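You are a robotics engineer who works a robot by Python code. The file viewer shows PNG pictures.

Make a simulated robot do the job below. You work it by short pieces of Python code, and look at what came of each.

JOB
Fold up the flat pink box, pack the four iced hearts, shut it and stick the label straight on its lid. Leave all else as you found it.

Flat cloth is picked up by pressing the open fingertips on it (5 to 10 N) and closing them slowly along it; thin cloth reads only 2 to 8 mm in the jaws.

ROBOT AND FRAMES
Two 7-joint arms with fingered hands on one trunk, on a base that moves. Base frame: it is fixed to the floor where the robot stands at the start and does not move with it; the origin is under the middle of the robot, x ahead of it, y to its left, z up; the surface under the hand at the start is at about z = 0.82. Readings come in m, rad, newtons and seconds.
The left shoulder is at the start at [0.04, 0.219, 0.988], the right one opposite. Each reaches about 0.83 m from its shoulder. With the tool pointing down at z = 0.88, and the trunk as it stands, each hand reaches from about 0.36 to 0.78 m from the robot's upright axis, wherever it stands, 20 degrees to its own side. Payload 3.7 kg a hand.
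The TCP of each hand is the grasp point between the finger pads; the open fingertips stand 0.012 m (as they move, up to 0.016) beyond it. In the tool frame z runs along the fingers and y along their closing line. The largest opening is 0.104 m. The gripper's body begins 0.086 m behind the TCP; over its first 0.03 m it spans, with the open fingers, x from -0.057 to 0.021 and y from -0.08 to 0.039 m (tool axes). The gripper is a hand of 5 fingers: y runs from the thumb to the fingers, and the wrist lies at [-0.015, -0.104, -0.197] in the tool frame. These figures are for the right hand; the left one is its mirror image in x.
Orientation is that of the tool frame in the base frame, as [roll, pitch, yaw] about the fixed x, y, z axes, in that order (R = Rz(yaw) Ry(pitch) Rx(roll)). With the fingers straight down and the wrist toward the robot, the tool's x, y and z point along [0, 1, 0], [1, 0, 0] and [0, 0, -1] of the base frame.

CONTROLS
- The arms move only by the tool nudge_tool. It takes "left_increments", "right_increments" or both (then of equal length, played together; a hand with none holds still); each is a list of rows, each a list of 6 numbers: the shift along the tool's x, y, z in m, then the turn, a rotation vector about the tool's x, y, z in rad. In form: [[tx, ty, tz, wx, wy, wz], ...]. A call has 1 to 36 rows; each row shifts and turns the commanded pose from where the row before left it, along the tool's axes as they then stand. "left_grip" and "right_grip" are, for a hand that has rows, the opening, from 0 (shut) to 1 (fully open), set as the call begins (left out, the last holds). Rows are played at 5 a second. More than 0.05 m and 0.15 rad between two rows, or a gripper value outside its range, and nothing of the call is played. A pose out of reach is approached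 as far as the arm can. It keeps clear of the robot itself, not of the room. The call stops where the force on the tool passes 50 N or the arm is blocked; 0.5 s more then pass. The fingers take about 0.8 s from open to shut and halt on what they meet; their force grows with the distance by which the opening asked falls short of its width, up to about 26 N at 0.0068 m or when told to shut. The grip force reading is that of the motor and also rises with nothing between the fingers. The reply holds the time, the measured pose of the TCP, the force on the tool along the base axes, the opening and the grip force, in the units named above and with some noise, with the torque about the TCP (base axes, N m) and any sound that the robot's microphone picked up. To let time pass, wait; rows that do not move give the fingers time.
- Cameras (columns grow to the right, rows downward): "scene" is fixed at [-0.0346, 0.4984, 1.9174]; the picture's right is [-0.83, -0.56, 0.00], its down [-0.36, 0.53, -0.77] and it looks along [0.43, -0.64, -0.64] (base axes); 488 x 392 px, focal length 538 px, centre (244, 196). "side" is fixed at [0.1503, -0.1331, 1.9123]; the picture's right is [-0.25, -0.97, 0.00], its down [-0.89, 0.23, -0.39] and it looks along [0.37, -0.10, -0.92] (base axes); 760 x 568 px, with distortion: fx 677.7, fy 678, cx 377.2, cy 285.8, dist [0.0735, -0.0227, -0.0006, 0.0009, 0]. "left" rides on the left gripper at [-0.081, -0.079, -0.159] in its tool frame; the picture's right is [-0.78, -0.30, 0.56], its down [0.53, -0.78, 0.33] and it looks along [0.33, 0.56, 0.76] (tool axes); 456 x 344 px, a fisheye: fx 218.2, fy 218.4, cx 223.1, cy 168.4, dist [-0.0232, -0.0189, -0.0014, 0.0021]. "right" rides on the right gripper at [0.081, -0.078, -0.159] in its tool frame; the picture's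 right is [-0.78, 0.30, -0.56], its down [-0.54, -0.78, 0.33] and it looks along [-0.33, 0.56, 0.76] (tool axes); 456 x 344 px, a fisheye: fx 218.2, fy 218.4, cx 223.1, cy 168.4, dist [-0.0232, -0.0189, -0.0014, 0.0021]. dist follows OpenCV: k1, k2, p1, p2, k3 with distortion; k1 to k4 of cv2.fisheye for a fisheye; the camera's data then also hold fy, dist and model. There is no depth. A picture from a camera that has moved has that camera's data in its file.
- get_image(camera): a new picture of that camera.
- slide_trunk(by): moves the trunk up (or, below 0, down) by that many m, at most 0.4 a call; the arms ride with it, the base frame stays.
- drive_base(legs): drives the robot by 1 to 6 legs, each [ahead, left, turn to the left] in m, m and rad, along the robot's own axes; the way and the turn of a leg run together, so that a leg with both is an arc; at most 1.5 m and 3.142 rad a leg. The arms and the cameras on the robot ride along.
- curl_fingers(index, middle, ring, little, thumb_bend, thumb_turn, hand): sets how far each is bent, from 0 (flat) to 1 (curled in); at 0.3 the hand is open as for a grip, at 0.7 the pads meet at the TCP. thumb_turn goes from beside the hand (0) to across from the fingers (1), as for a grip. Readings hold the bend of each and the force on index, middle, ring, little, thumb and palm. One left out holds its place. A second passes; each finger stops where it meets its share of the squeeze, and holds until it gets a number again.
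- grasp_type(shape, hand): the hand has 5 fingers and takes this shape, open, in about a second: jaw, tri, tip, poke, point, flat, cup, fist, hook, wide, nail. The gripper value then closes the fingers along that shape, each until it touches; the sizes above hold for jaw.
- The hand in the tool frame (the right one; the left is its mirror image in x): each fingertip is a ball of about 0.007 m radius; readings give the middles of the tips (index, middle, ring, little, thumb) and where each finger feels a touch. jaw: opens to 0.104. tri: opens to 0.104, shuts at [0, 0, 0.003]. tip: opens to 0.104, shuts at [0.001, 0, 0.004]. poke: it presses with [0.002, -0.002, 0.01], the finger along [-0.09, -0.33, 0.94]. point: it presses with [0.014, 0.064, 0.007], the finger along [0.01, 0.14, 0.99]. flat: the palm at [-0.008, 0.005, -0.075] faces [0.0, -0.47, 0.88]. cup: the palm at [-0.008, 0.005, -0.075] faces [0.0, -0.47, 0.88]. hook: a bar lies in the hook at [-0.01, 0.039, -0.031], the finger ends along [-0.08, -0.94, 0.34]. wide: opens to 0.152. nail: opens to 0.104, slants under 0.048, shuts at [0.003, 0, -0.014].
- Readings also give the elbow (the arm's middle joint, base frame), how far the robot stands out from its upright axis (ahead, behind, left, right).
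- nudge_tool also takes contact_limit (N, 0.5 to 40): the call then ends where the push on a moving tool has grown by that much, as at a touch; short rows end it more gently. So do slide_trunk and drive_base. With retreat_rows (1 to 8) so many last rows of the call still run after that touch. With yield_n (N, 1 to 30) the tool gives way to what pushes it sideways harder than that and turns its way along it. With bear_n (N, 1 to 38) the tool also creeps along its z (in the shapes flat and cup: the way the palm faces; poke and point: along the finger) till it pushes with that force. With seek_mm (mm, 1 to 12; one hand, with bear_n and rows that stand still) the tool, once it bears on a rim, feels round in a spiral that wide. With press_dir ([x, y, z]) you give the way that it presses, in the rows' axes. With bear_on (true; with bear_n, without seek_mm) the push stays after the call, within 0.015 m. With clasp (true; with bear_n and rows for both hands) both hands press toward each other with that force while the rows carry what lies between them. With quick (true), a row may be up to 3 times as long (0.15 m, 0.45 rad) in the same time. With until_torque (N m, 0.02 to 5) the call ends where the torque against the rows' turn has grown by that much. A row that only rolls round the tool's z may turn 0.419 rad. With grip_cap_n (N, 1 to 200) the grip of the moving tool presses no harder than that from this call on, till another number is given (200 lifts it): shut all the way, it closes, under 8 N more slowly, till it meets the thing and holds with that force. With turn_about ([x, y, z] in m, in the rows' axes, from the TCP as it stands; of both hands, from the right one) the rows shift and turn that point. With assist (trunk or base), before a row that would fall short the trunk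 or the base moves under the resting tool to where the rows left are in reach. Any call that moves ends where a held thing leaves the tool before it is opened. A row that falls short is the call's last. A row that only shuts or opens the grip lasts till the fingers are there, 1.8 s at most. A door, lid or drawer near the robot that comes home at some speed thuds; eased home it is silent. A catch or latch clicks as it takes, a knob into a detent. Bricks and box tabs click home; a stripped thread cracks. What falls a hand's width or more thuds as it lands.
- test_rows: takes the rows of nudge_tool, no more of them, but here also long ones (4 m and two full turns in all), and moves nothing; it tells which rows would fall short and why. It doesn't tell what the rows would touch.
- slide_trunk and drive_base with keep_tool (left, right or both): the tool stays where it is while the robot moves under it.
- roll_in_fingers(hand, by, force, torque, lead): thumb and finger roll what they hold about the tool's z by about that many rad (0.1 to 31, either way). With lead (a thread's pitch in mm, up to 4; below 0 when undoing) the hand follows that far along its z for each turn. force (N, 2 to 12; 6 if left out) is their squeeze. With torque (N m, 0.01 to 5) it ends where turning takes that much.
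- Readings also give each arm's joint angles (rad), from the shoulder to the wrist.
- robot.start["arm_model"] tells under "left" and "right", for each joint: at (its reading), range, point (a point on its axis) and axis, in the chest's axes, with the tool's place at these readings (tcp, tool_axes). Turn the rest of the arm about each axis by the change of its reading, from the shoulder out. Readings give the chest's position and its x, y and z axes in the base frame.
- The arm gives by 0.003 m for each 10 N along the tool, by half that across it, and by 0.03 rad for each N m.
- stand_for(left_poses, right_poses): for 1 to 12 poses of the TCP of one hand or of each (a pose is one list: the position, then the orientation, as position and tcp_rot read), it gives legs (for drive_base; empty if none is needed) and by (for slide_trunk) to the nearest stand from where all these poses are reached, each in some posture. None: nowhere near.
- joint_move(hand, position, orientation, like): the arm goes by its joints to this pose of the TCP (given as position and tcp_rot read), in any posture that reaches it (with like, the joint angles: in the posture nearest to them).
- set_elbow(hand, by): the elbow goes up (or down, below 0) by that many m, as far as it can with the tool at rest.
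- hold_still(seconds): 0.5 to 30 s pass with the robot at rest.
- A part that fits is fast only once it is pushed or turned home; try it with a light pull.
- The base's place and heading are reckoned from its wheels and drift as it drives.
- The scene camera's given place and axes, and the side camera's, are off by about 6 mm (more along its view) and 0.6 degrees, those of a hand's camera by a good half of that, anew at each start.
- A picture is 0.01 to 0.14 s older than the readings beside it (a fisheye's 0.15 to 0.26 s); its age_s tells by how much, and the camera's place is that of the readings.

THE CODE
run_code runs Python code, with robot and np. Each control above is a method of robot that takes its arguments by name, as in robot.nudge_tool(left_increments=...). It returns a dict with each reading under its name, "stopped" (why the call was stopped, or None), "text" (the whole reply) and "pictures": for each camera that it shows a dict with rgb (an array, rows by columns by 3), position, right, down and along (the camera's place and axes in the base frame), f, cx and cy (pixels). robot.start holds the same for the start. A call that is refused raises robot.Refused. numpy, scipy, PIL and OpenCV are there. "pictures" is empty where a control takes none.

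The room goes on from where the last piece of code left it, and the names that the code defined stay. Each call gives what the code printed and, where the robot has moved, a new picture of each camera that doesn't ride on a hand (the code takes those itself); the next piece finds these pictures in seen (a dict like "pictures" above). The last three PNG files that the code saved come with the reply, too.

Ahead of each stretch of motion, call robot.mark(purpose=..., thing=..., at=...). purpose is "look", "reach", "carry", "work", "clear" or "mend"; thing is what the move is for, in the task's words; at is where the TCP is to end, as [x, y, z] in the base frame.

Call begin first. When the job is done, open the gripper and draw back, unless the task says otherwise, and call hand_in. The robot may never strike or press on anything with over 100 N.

Request:
begin()

```text
The code runs in /workdir/runs/start0.
time_s: 0.0
left_position: [0.5434, -0.0796, 1.0407]
left_tcp_rot: [-3.141, -0.002, 1.571]
left_contact_force: [-0.5, 0.1, -0.7]
left_moment: [-0.02, -0.01, 0.0]
left_gripper_width: 0.1036
left_grasp_force: 0.0
left_shape: jaw
left_bend: [0.3, 0.3, 0.3, 0.3, 0.3, 0.97]
left_finger forces: [0.0, 0.0, 0.0, 0.0, 0.0, 0.1]
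left_fingertips: [[-0.0059, 0.0578, 0.0033], [0.0114, 0.0589, 0.0038], [0.0286, 0.0599, 0.0], [0.0435, 0.0565, -0.0188], [0.0004, -0.0589, 0.0023]]
left_joint angles: [1.693, -0.241, -0.705, 1.049, 0.539, -1.977, 0.81]
left_elbow: [0.3414, 0.1295, 1.0419]
right_position: [0.3667, -0.4915, 0.9621]
right_tcp_rot: [-3.139, -0.002, 1.571]
right_contact_force: [-0.8, 0.0, -0.6]
right_moment: [0.01, 0.0, 0.0]
right_gripper_width: 0.1036
right_grasp_force: 0.1
right_shape: jaw
right_bend: [0.3, 0.3, 0.3, 0.3, 0.3, 0.97]
right_finger forces: [0.1, 0.0, 0.0, 0.0, 0.1, 0.0]
right_fingertips: [[0.0057, 0.058, 0.0032], [-0.0107, 0.0584, 0.0042], [-0.0281, 0.0594, 0.0005], [-0.0434, 0.0565, -0.0188], [-0.0002, -0.059, 0.0017]]
right_joint angles: [0.244, 1.37, 0.585, 1.852, 1.438, -1.789, 0.169]
right_elbow: [0.0674, -0.5324, 0.9416]
trunk travel left (down, up): [-0.225, 0.246]
robot x, y, heading: [0.0025, -0.0022, -0.001]
stands out: [0.62, 0.428, 0.282, 0.596]
chest position: [0.0017, -0.0037, 0.9882]
chest axes: [[1.0, 0.0, -0.001], [0.0, 1.0, 0.0028], [0.001, -0.0028, 1.0]]
at 0 s; pictures: scene, side
```

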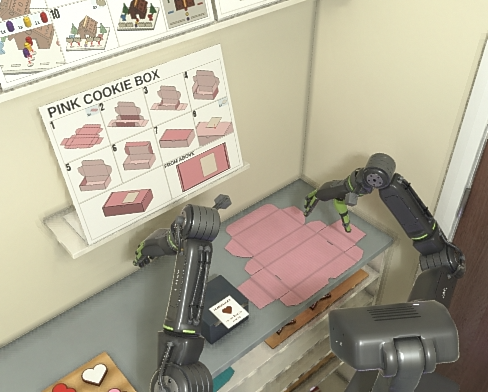

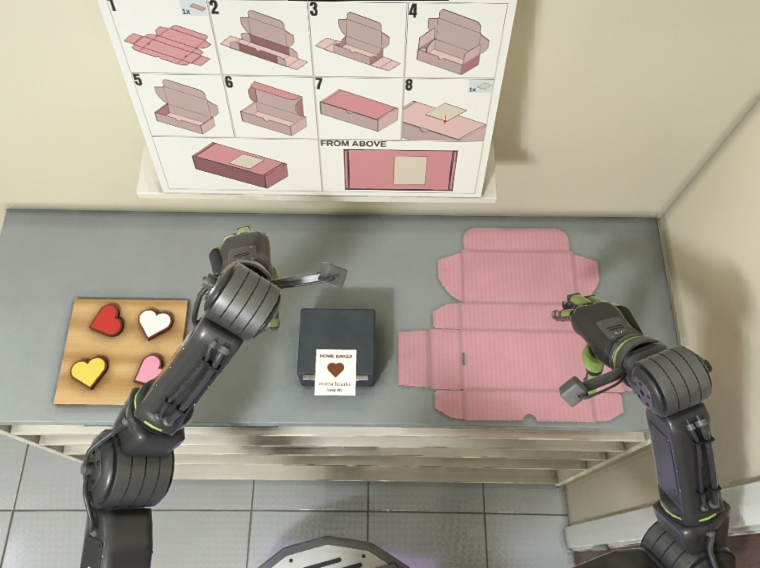

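```python
import numpy as np, cv2, os
from PIL import Image
print(robot.start.keys())
P = robot.start['pictures']
for k,v in P.items():
    print(k, {a:b for a,b in v.items() if a!='rgb'})
def save(rgb,name,box=None,s=2):
    im = Image.fromarray(np.asarray(rgb).astype(np.uint8))
    if box: im = im.crop(box)
    im = im.resize((int(im.width*s),int(im.height*s)),Image.LANCZOS)
    im.save(name)
save(P['side']['rgb'],'a.png',(90,0,530,210),3)
save(P['side']['rgb'],'b.png',(380,200,680,440),4)
save(P['scene']['rgb'],'c.png',(30,30,260,260),5)
print(os.getcwd())
print(robot.start['arm_model'])
```

```text
dict_keys(['stopped', 'text', 'time_s', 'left_position', 'left_tcp_rot', 'left_contact_force', 'left_moment', 'left_gripper_width', 'left_grasp_force', 'left_shape', 'left_bend', 'left_finger forces', 'left_fingertips', 'left_joint angles', 'left_elbow', 'right_position', 'right_tcp_rot', 'right_contact_force', 'right_moment', 'right_gripper_width', 'right_grasp_force', 'right_shape', 'right_bend', 'right_finger forces', 'right_fingertips', 'right_joint angles', 'right_elbow', 'trunk travel left (down, up)', 'robot x, y, heading', 'stands out', 'chest position', 'chest axes', 'pictures', 'arm_model'])
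scene {'position': array([-0.0346,  0.4984,  1.9174]), 'right': array([-0.831 , -0.5562,  0.    ]), 'down': array([-0.3562,  0.5322, -0.768 ]), 'along': array([ 0.4272, -0.6383, -0.6404]), 'f': 538.5, 'cx': 244.0, 'cy': 196.0, 'age_s': 0.09}
right {'position': array([ 0.2869, -0.4084,  1.12  ]), 'right': array([ 0.2976, -0.7756,  0.5567]), 'down': array([-0.7767, -0.5357, -0.3312]), 'along': array([ 0.5552, -0.3339, -0.7618]), 'f': 218.2, 'cx': 223.1, 'cy': 168.4, 'fy': 218.4, 'dist': array([-0.0232, -0.0189, -0.0014,  0.0021]), 'model': 'fisheye', 'age_s': 0.214}
left {'position': array([ 0.4649, -0.1608,  1.2001]), 'right': array([-0.2972, -0.7753, -0.5574]), 'down': array([-0.7773,  0.5354, -0.3303]), 'along': array([ 0.5545,  0.335 , -0.7617]), 'f': 218.2, 'cx': 223.1, 'cy': 168.4, 'fy': 218.4, 'dist': array([-0.0232, -0.0189, -0.0014,  0.0021]), 'model': 'fisheye', 'age_s': 0.199}
side {'position': array([ 0.1503, -0.1331,  1.9123]), 'right': array([-0.2504, -0.9681,  0.    ]), 'down': array([-0.8932,  0.231 , -0.3858]), 'along': array([ 0.3736, -0.0966, -0.9226]), 'f': 677.7, 'cx': 377.2, 'cy': 285.8, 'fy': 678.0, 'dist': array([ 0.0735, -0.0227, -0.0006,  0.0009,  0.    ]), 'model': 'radial', 'age_s': 0.099}
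/workdir/runs/start0
{'left': {'at': [1.69262, -0.24016, -0.70494, 1.04929, 0.53896, -1.97781, 0.81053], 'range': [[-1.15192, 2.96706], [-0.40143, 2.56563], [-2.56563, 2.56563], [0.03491, 2.51327], [-2.86234, 2.86234], [-2.00713, 2.00713], [-3.00197, 3.00197]], 'point': [[0.0391, 0.1534, 0.0002], [0.0391, 0.2219, 0.0], [0.1308, 0.1993, 0.0114], [0.3399, 0.134, 0.0527], [0.3841, 0.0741, 0.113], [0.4372, -0.0578, 0.2524], [0.4703, -0.058, 0.2085]], 'axis': [[0.0, -1.0, 0.0028], [-0.1224, 0.0028, 0.9925], [-0.964, 0.2376, -0.1195], [-0.1005, -0.7416, -0.6632], [-0.2667, 0.6623, -0.7002], [-0.5783, -0.6911, -0.4335], [-0.6025, 0.0035, 0.7981]], 'slides': [False, False, False, False, False, False, False], 'tcp': [0.5418, -0.0737, 0.0553], 'tool_axes': [[-0.0001, 1.0, -0.0045], [1.0, 0.0001, 0.0009], [0.0009, -0.0045, -1.0]]}, 'right': {'at': [0.24435, 1.37043, 0.58521, 1.85214, 1.43798, -1.78931, 0.17], 'range': [[-1.15192, 2.96706], [-0.40143, 2.56563], [-2.56563, 2.56563], [0.03491, 2.51327], [-2.86234, 2.86234], [-2.00713, 2.00713], [-3.00197, 3.00197]], 'point': [[0.0391, -0.1478, 0.001], [0.0391, -0.2164, 0.0012], [0.0437, -0.3097, -0.0169], [0.0679, -0.5295, -0.0446], [0.1323, -0.5332, 0.0263], [0.2592, -0.4996, 0.176], [0.2923, -0.4998, 0.1321]], 'axis': [[0.0, -1.0, 0.0028], [-0.9701, -0.0007, -0.2428], [0.0483, -0.9805, -0.1903], [-0.7342, -0.1641, 0.6588], [0.6372, 0.1685, 0.752], [0.1351, -0.9851, 0.1063], [0.6025, -0.0035, -0.7981]], 'slides': [False, False, False, False, False, False, False], 'tcp': [0.3638, -0.4855, -0.0212], 'tool_axes': [[-0.0001, 1.0, -0.0045], [1.0, 0.0001, 0.0009], [0.0009, -0.0045, -1.0]]}}
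at 0 s; pictures: a.png, b.png, c.png
```

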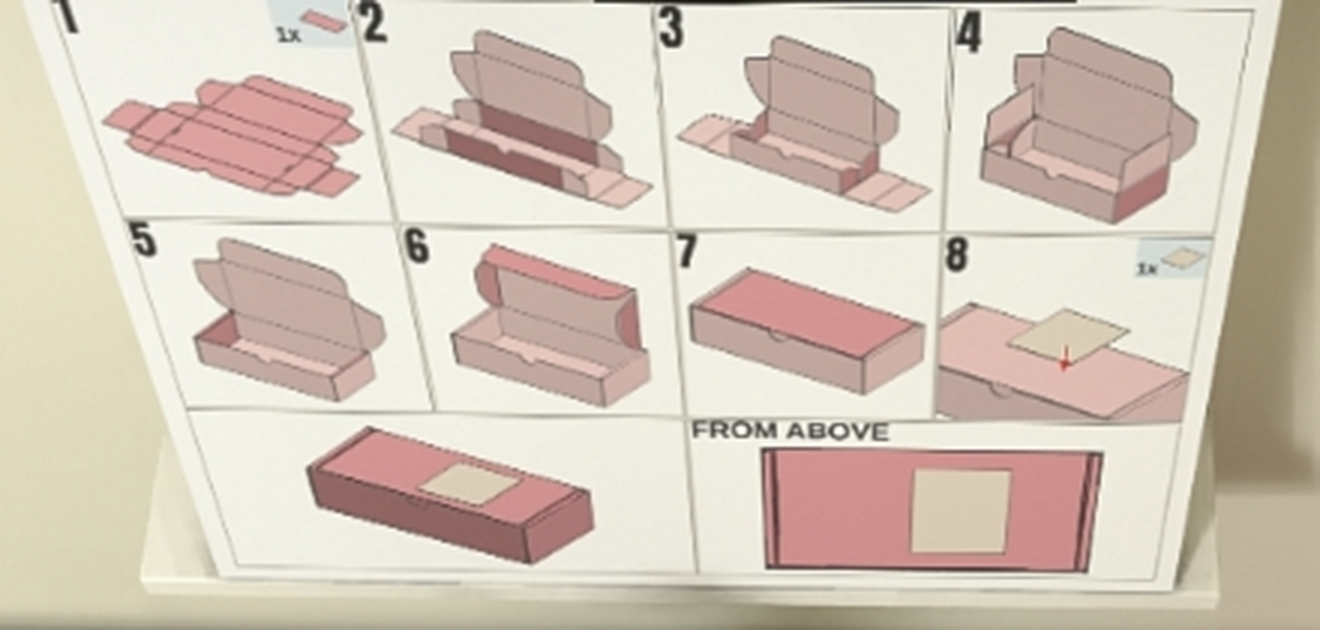

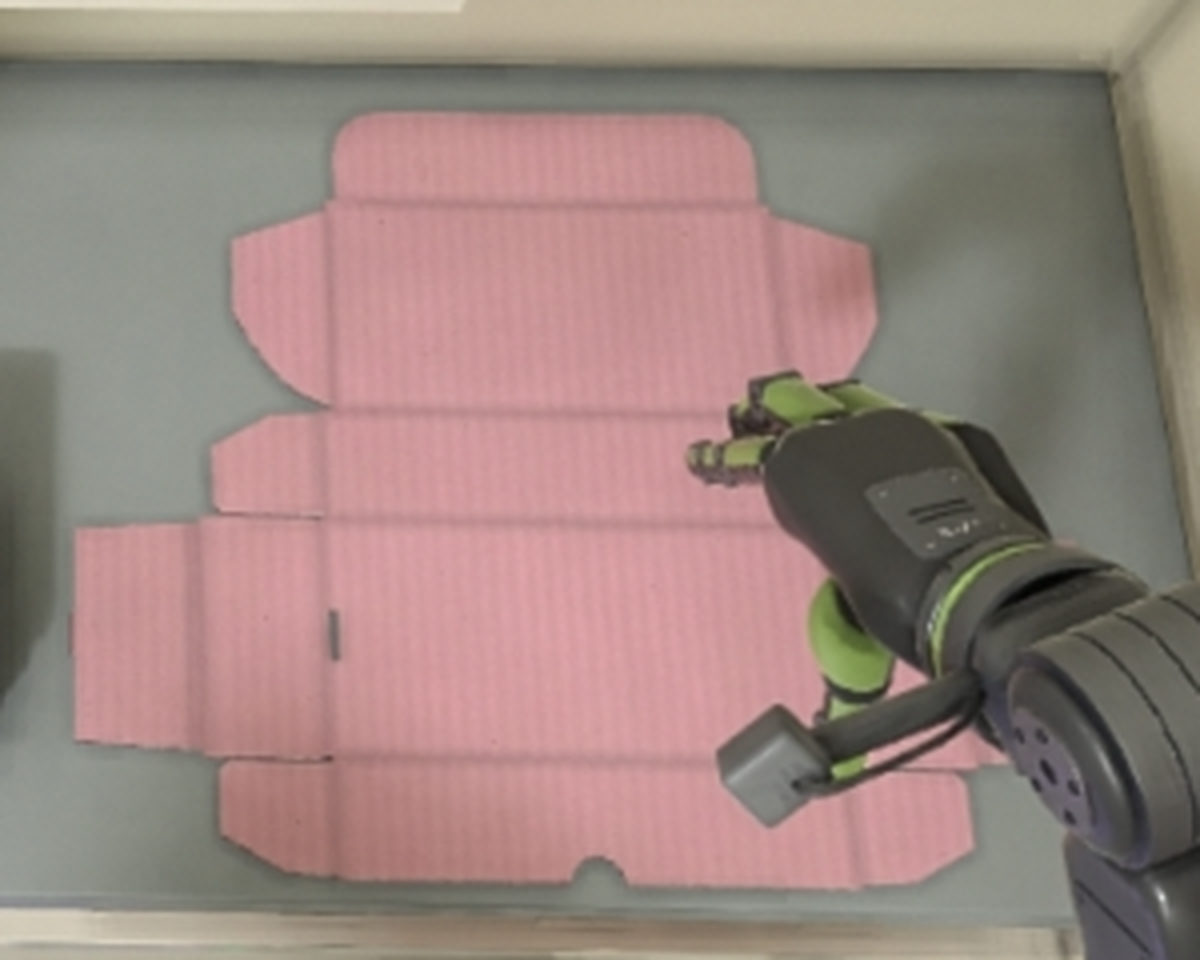

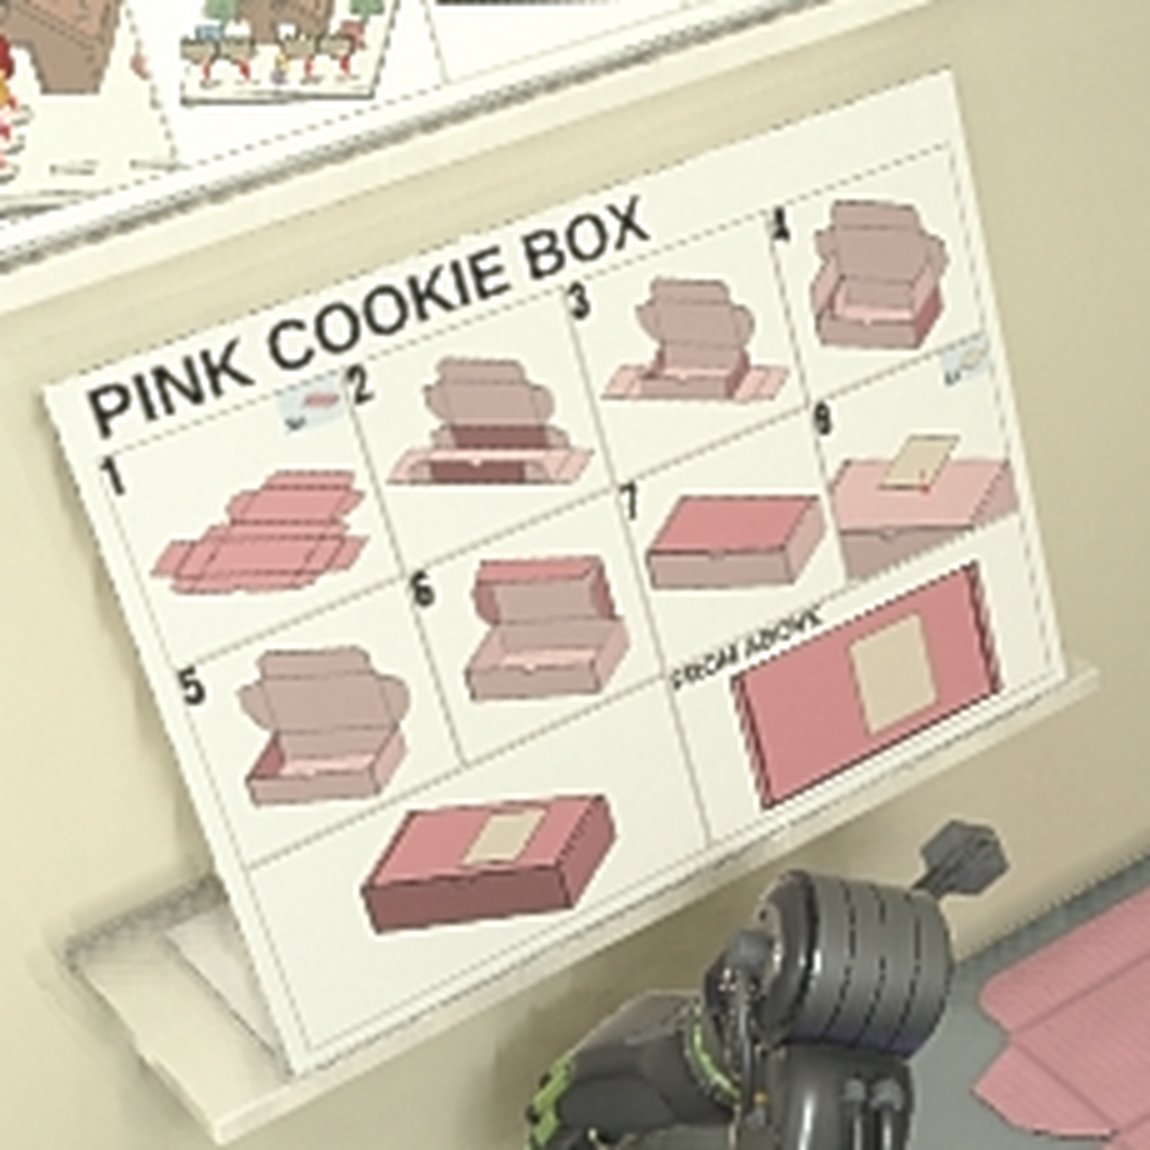

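```python
save(P['left']['rgb'],'a.png',None,2.5)
save(P['right']['rgb'],'b.png',None,2.5)
save(P['scene']['rgb'],'c.png',(180,140,440,370),5)
```

```text
at 0 s; pictures: a.png, b.png, c.png
```

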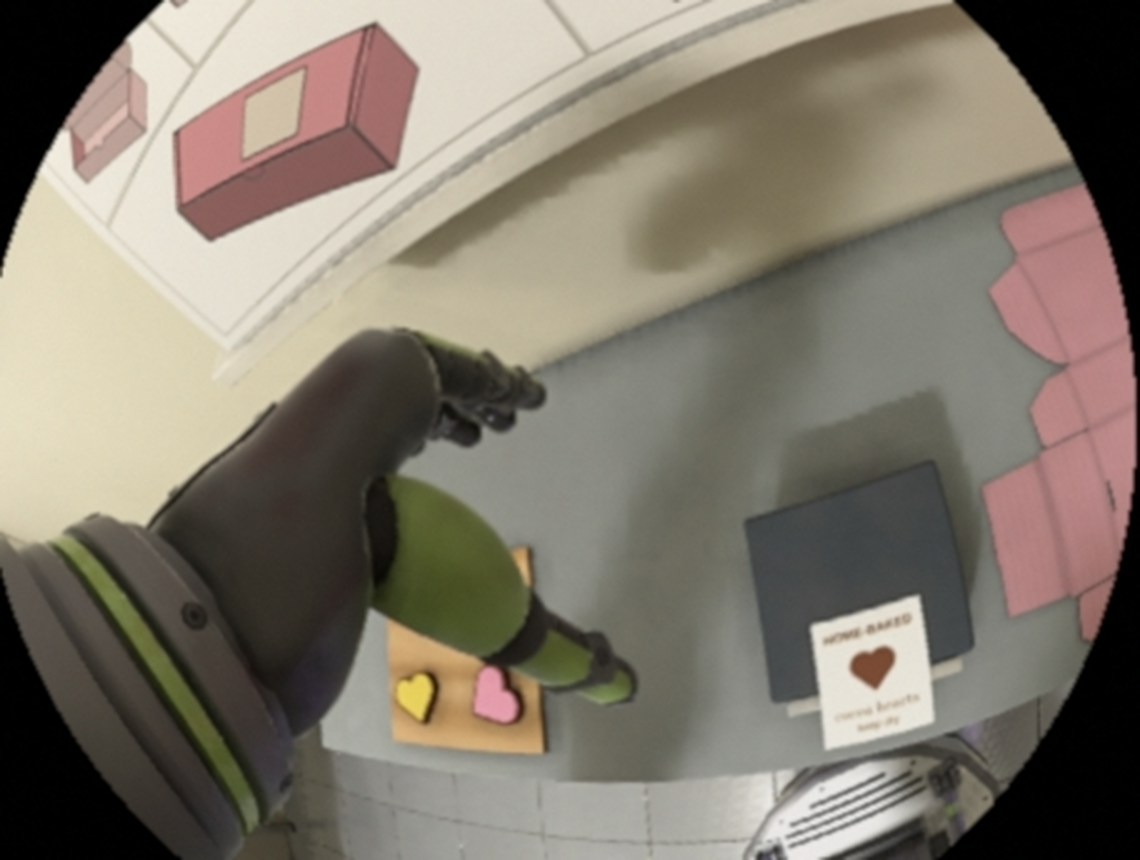

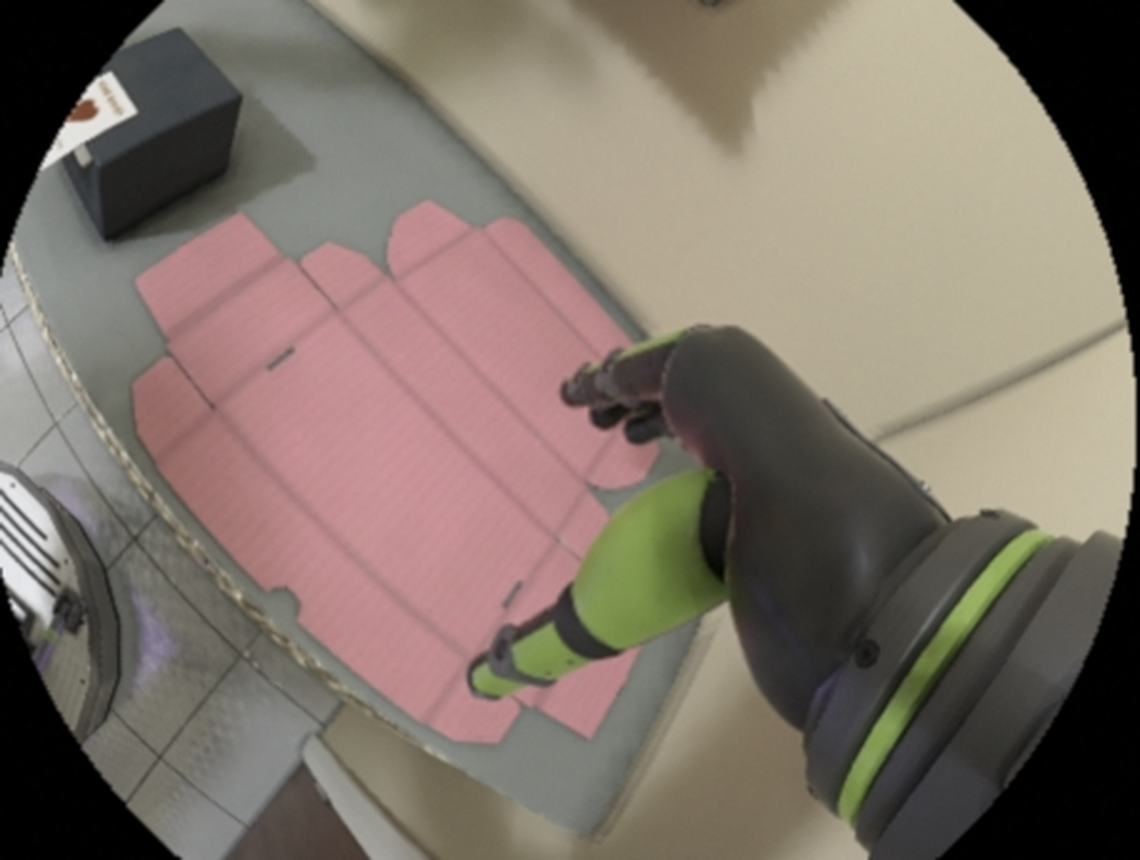

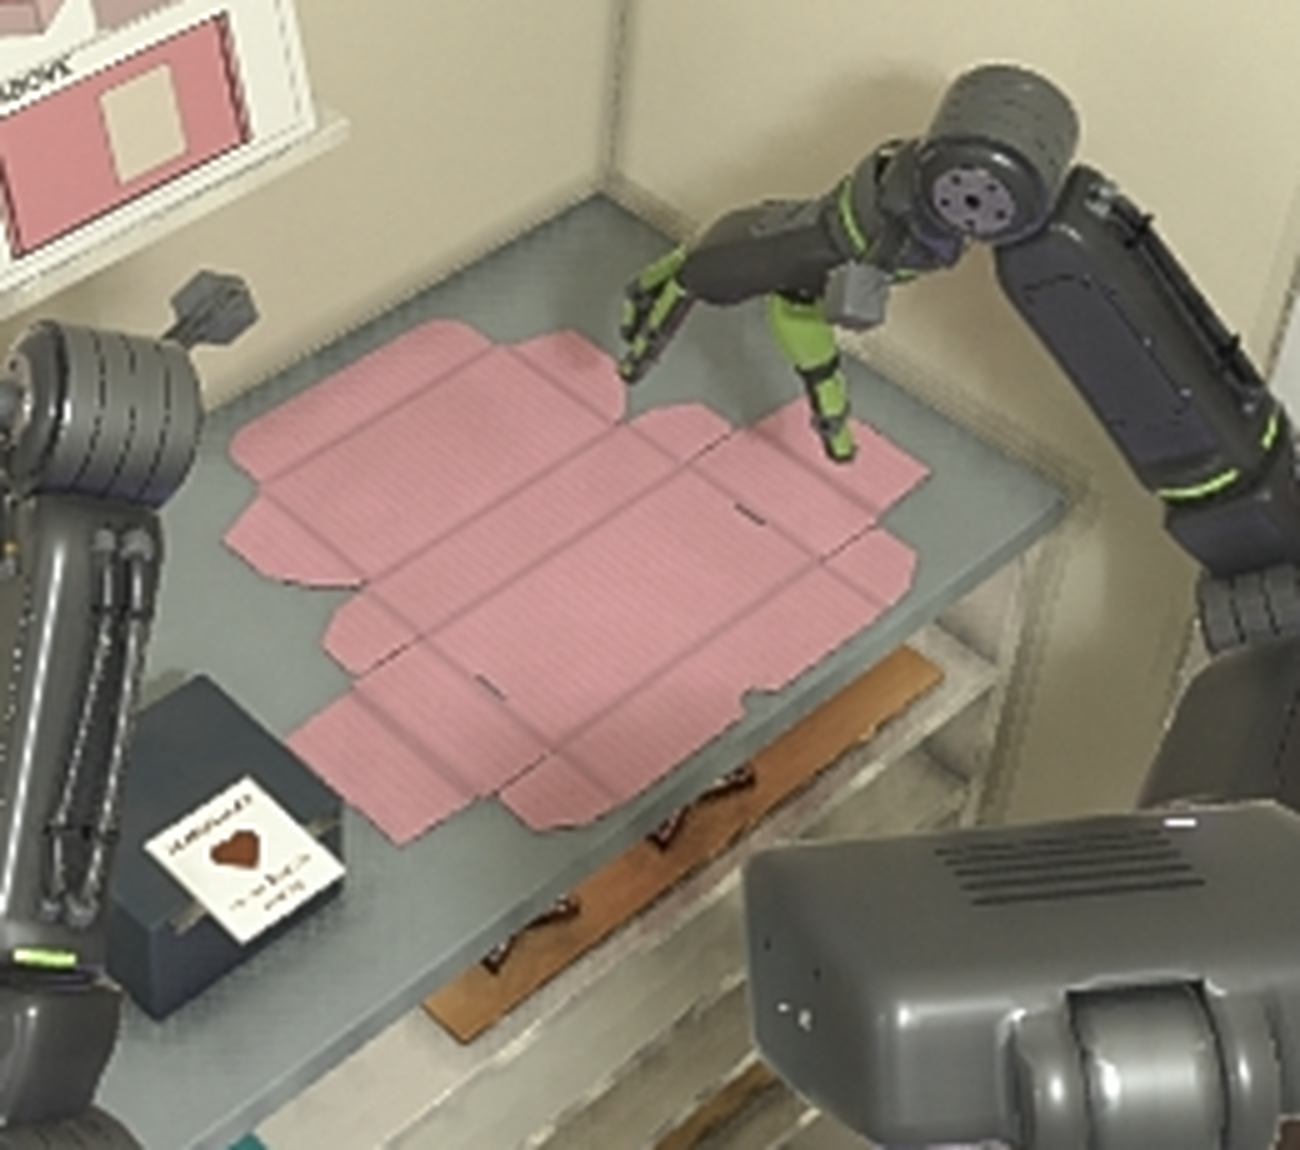

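```python
from scipy.spatial.transform import Rotation as Rot
from scipy.optimize import least_squares
np.set_printoptions(precision=4,suppress=True,linewidth=160)
def camR(c):
    R=np.array([c['right'],c['down'],c['along']],float)
    U,_,Vt=np.linalg.svd(R); return U@Vt
def proj(c,X):
    X=np.asarray(X,float); sh=X.shape[:-1]
    Y=(X.reshape(-1,3)-np.asarray(c['position']))@camR(c).T
    fx=c['f']; fy=c.get('fy',fx); m=c.get('model')
    if m=='fisheye':
        r=np.hypot(Y[:,0],Y[:,1])+1e-12; th=np.arctan2(r,Y[:,2]); k=c['dist']
        td=th*(1+k[0]*th**2+k[1]*th**4+k[2]*th**6+k[3]*th**8)
        x=Y[:,0]/r*td; y=Y[:,1]/r*td
    else:
        x=Y[:,0]/Y[:,2]; y=Y[:,1]/Y[:,2]
        if m=='radial':
            k1,k2,p1,p2,k3=c['dist']; r2=x*x+y*y; q=1+k1*r2+k2*r2**2+k3*r2**3
            x,y=x*q+2*p1*x*y+p2*(r2+2*x*x), y*q+p1*(r2+2*y*y)+2*p2*x*y
    return np.stack([fx*x+c['cx'],fy*y+c['cy']],-1).reshape(sh+(2,))
def ray(c,uv):
    fx=c['f']; fy=c.get('fy',fx); m=c.get('model')
    x=(uv[0]-c['cx'])/fx; y=(uv[1]-c['cy'])/fy
    if m=='fisheye':
        td=np.hypot(x,y)+1e-12; k=c['dist']; th=td
        for _ in range(30): th=td/(1+k[0]*th**2+k[1]*th**4+k[2]*th**6+k[3]*th**8)
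        d=np.array([x/td*np.sin(th),y/td*np.sin(th),np.cos(th)])
    else:
        if m=='radial':
            k1,k2,p1,p2,k3=c['dist']; x0,y0=x,y
            for _ in range(20):
                r2=x*x+y*y; q=1+k1*r2+k2*r2**2+k3*r2**3
                x,y=(x0-2*p1*x*y-p2*(r2+2*x*x))/q,(y0-p1*(r2+2*y*y)-2*p2*x*y)/q
        d=np.array([x,y,1.]); d/=np.linalg.norm(d)
    return camR(c).T@d
def onz(c,uv,z):
    d=ray(c,uv); p=np.asarray(c['position']); return p+d*(z-p[2])/d[2]
def tri(*obs):
    A=np.zeros((3,3)); b=np.zeros(3)
    for c,uv in obs:
        d=ray(c,uv); M=np.eye(3)-np.outer(d,d); A+=M; b+=M@np.asarray(c['position'])
    X=np.linalg.solve(A,b)
    return X,[np.round(proj(c,X)-uv,1) for c,uv in obs]
# slots
sl=tri((P['side'],(380+335/4,200+635/4)),(P['scene'],(180+490/5,140+687/5)),(P['right'],(281/2.5,359/2.5)),(P['left'],(1110/2.5,494/2.5)))
sr=tri((P['scene'],(180+750/5,140+514/5)),(P['right'],(512/2.5,594/2.5)))
print(sl,sr)
# table frame: u right, v away
th0=np.arctan2(-0.2504,0.9681)
V0=np.array([np.cos(th0),np.sin(th0),0]); U0=np.array([np.sin(th0),-np.cos(th0),0])
print(U0,V0,np.degrees(th0))
def ortho(c,z,u0,u1,v0,v1,res=0.0005,O=np.zeros(3),U=U0,V=V0,grid=0.05):
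    us=np.arange(u0,u1,res); vs=np.arange(v1,v0,-res)
    X=O[None,None]*np.array([1,1,0])+us[None,:,None]*U+vs[:,None,None]*V+np.array([0,0,z])
    uv=proj(c,X).astype(np.float32)
    im=cv2.remap(np.asarray(c['rgb']).astype(np.uint8),uv[...,0]-0.5,uv[...,1]-0.5,cv2.INTER_CUBIC)
    im=np.ascontiguousarray(im)
    if grid:
        for u in np.arange(np.ceil(u0/grid)*grid,u1,grid):
            x=int(round((u-u0)/res)); cv2.putText(im,'%.2f'%u,(x+2,12),0,0.4,(0,0,255),1)
            for v in np.arange(np.ceil(v0/grid)*grid,v1,grid):
                y=int(round((v1-v)/res)); cv2.drawMarker(im,(x,y),(0,0,255),cv2.MARKER_CROSS,7,1)
        for v in np.arange(np.ceil(v0/grid)*grid,v1,grid):
            y=int(round((v1-v)/res)); cv2.putText(im,'%.2f'%v,(2,y-2),0,0.4,(0,0,255),1)
    return im
for n,k in zip('abc',['side','scene','right']):
    Image.fromarray(ortho(P[k],0.82,0.0,0.65,0.3,0.8)).save(n+'.png')
```

```text
(array([ 0.4284, -0.3569,  0.8216]), [array([ 1.7, -0.5]), array([-0.1,  1.1]), array([-0.6, -1.5]), array([ 0.5, -0.5])]) (array([ 0.3715, -0.5476,  0.8311]), [array([-0.4, -0.2]), array([-0.2,  0.8])])
[-0.2504 -0.9681  0.    ] [ 0.9681 -0.2504  0.    ] -14.501792699686689
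at 0 s; pictures: a.png, b.png, c.png
```

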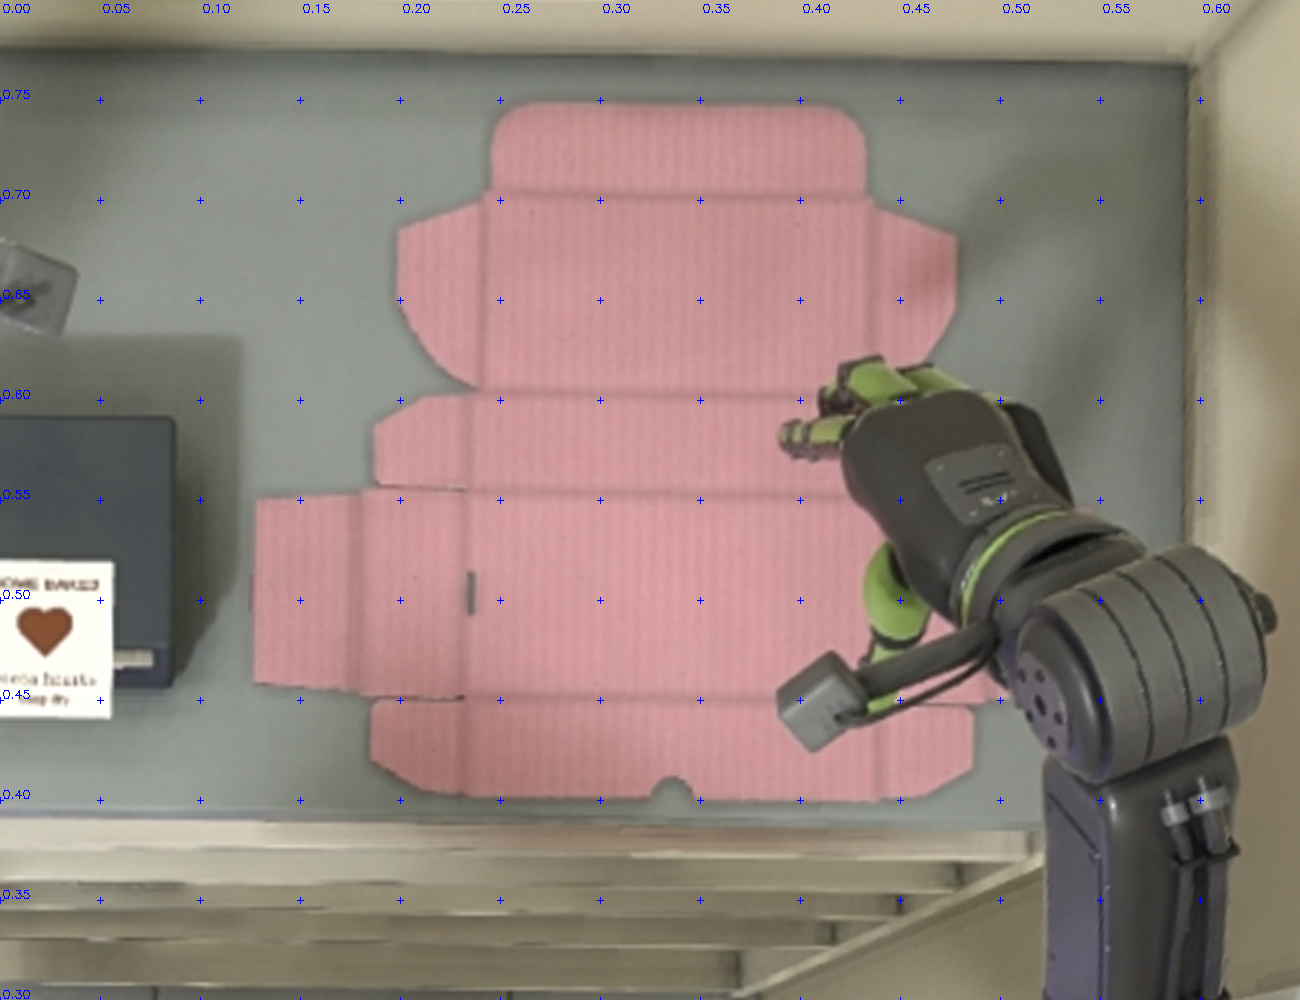

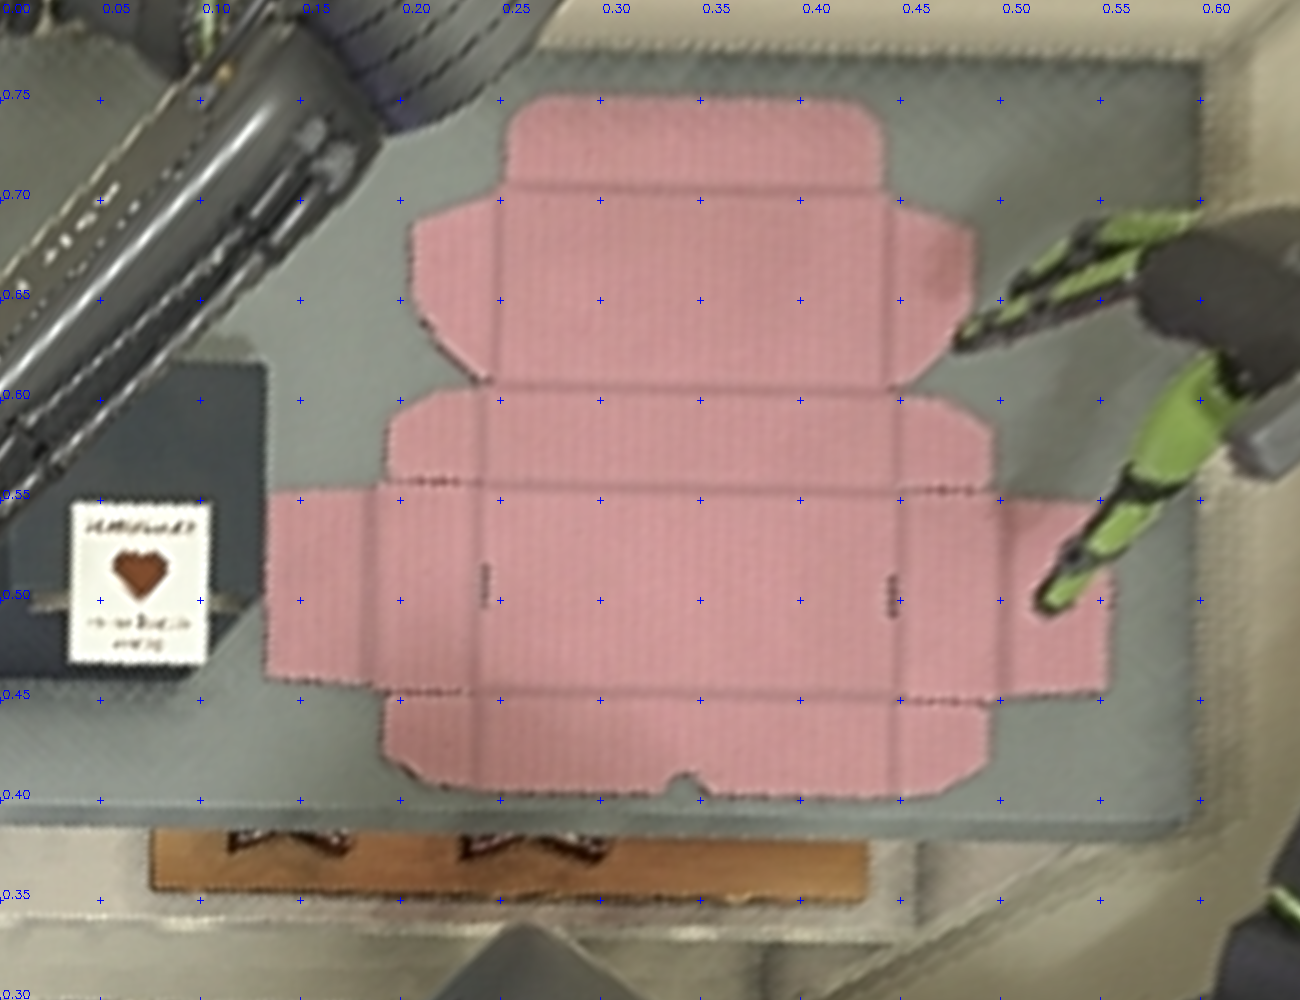

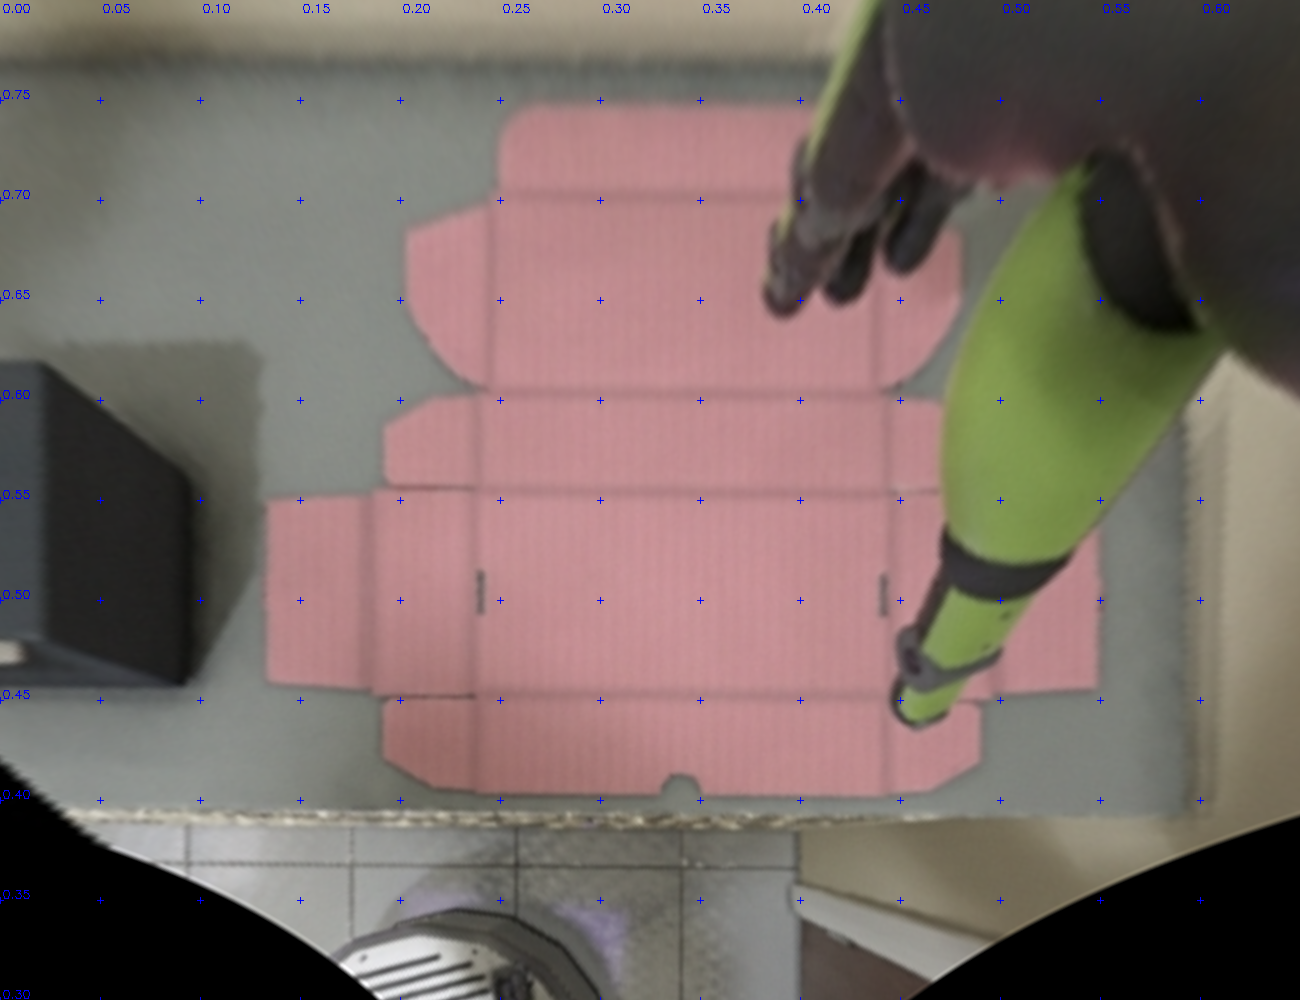

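```python
import time
def shot(cam,n=1):
    ims=[]
    for i in range(n):
        r=robot.get_image(camera=cam); c=dict(r['pictures'][cam]); ims.append(np.asarray(c['rgb']).astype(float))
    c['rgb']=np.mean(ims,0).round().astype(np.uint8); return c
S0={k:shot(k,6) for k in ['side','scene','left','right']}
r=robot.get_image(camera='side'); print(r.keys()); print(r['text'])
a=Image.fromarray(S0['right']['rgb']).crop((170,110,310,300)).resize((840,1140),Image.LANCZOS); a.save('a.png')
save(S0['right']['rgb'],'b.png',(40,70,220,230),7)
save(S0['side']['rgb'],'c.png',None,1.8)
for uv in [(567,487),(570,520),(573,548),(330,537),(240,568),(420,568)]:
    for z in [0,0.25]:
        X=onz(P['side'],uv,z); print(uv,z,X,X@U0,X@V0)
```

```text
dict_keys(['stopped', 'text', 'taken', 'pictures'])
taken
(567, 487) 0 [ 0.2281 -0.6809  0.    ] 0.6021087157383679 0.39131187982296045
(567, 487) 0.25 [ 0.2179 -0.6093  0.25  ] 0.5353192508220005 0.36353500686590284
(570, 520) 0 [ 0.1481 -0.6582  0.    ] 0.6000909314310138 0.30821455961533706
(570, 520) 0.25 [ 0.1484 -0.5895  0.25  ] 0.53356525675511 0.2913012175121757
(573, 548) 0 [ 0.0825 -0.6406  0.    ] 0.5995276536433162 0.24031172181291988
(573, 548) 0.25 [ 0.0914 -0.5743  0.25  ] 0.5330756177515594 0.23227549598367178
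(330, 537) 0 [ 0.2633 -0.034   0.    ] -0.03301974353286148 0.26343037449790785
(330, 537) 0.25 [ 0.2485 -0.047   0.25  ] -0.016777197353790217 0.2523717865020295
(240, 568) 0 [0.2506 0.2063 0.    ] -0.2624653806379167 0.19093111452904196
(240, 568) 0.25 [0.2375 0.1619 0.25  ] -0.21622680387982338 0.1893505451454193
(420, 568) 0 [ 0.1333 -0.2424  0.    ] 0.20132941418477857 0.18975795759962968
(420, 568) 0.25 [ 0.1355 -0.2281  0.25  ] 0.1869348796602939 0.18833075810166985
at 0 s; pictures: a.png, b.png, c.png
```

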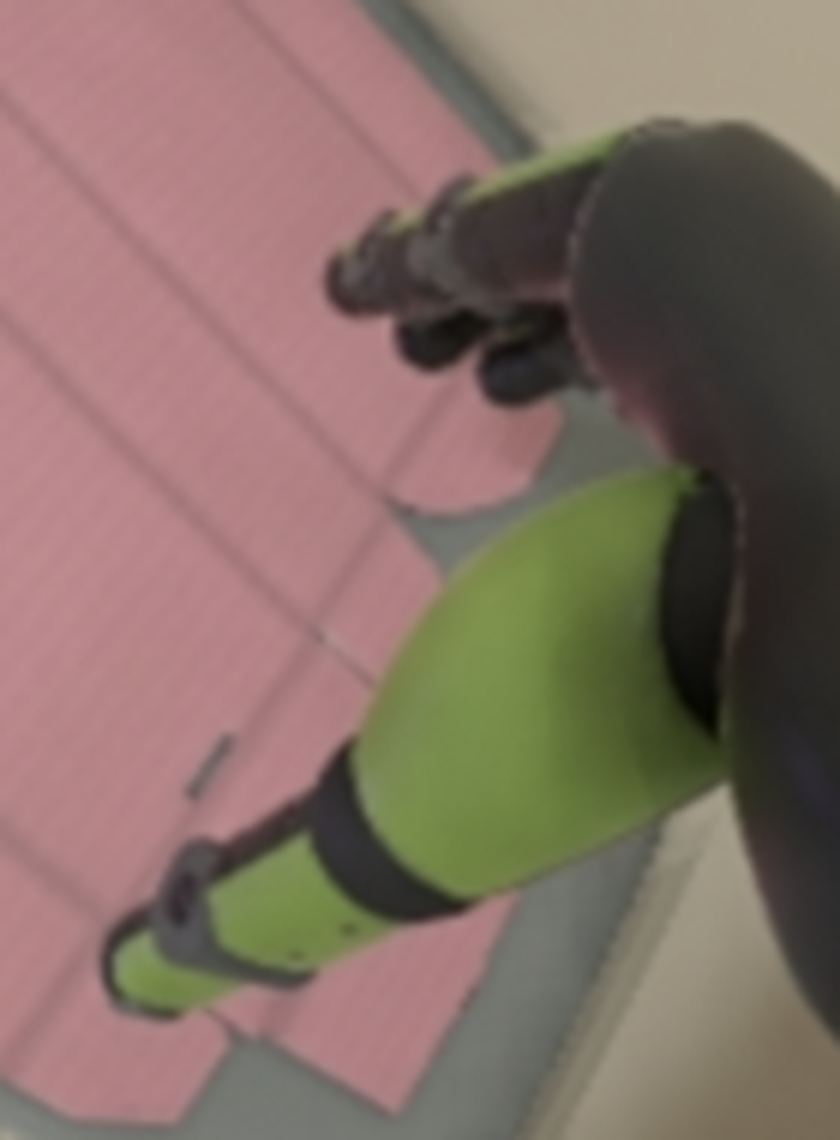

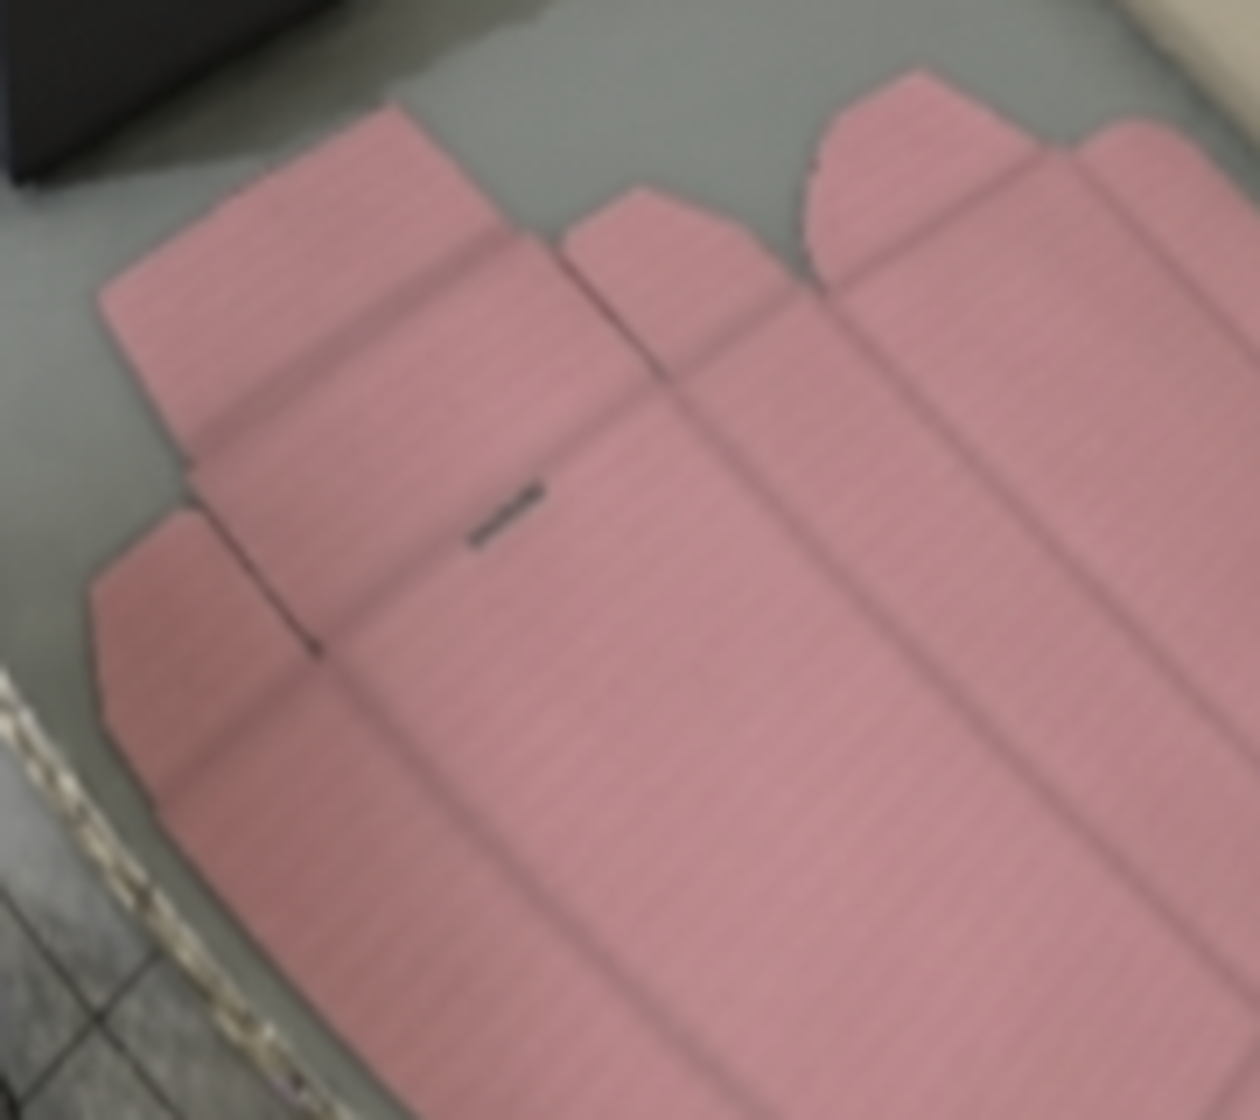

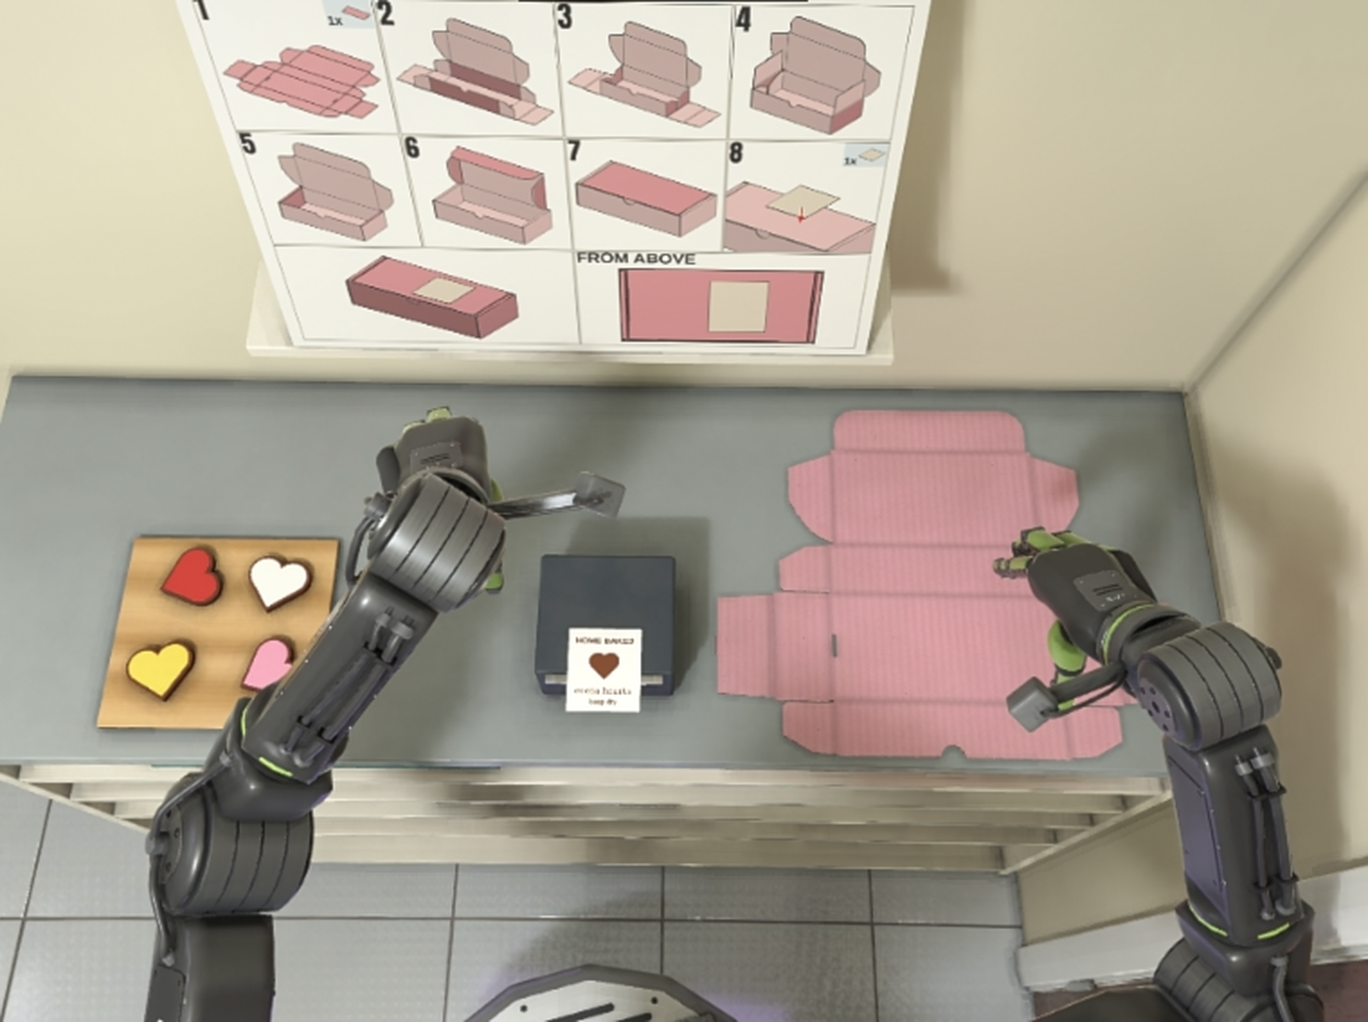

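```python
def gridcrop(c,box,s,name,step=10):
    im=Image.fromarray(c['rgb']).crop(box); im=np.array(im.resize((int(im.width*s),int(im.height*s)),Image.BICUBIC))
    for x in range((box[0]//step+1)*step,box[2],step):
        X=int((x-box[0])*s)
        if x%(2*step)==0: cv2.putText(im,str(x),(X-10,12),0,0.4,(0,0,255),1)
        for y in range((box[1]//step+1)*step,box[3],step):
            Y=int((y-box[1])*s); cv2.circle(im,(X,Y),1,(0,0,255),-1)
    for y in range((box[1]//step+1)*step,box[3],step):
        if y%(2*step)==0: cv2.putText(im,str(y),(2,int((y-box[1])*s)+4),0,0.4,(0,0,255),1)
    Image.fromarray(im).save(name)
gridcrop(S0['side'],(280,290,400,410),8,'a.png')
gridcrop(S0['scene'],(180,260,280,360),9,'b.png')
gridcrop(S0['left'],(280,170,410,310),7,'c.png')
def uvz(X): X=np.asarray(X); return np.array([X@U0,X@V0,X[2]])
X,e=tri((S0['side'],(496,197)),(S0['scene'],(250,165))); print('ledge right front',uvz(X),e)
X,e=tri((S0['side'],(137,193)),(S0['scene'],(74,257)),(S0['left'],(86,151))); print('ledge left front',uvz(X),e)
```

```text
ledge right front [0.2499 0.6344 1.1237] [array([0.7, 1.4]), array([-0.8, -0.4])]
ledge left front [-0.2262  0.6431  1.1198] [array([1.8, 0.6]), array([-1. , -0.2]), array([-0.5,  0.6])]
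at 0 s; pictures: a.png, b.png, c.png
```

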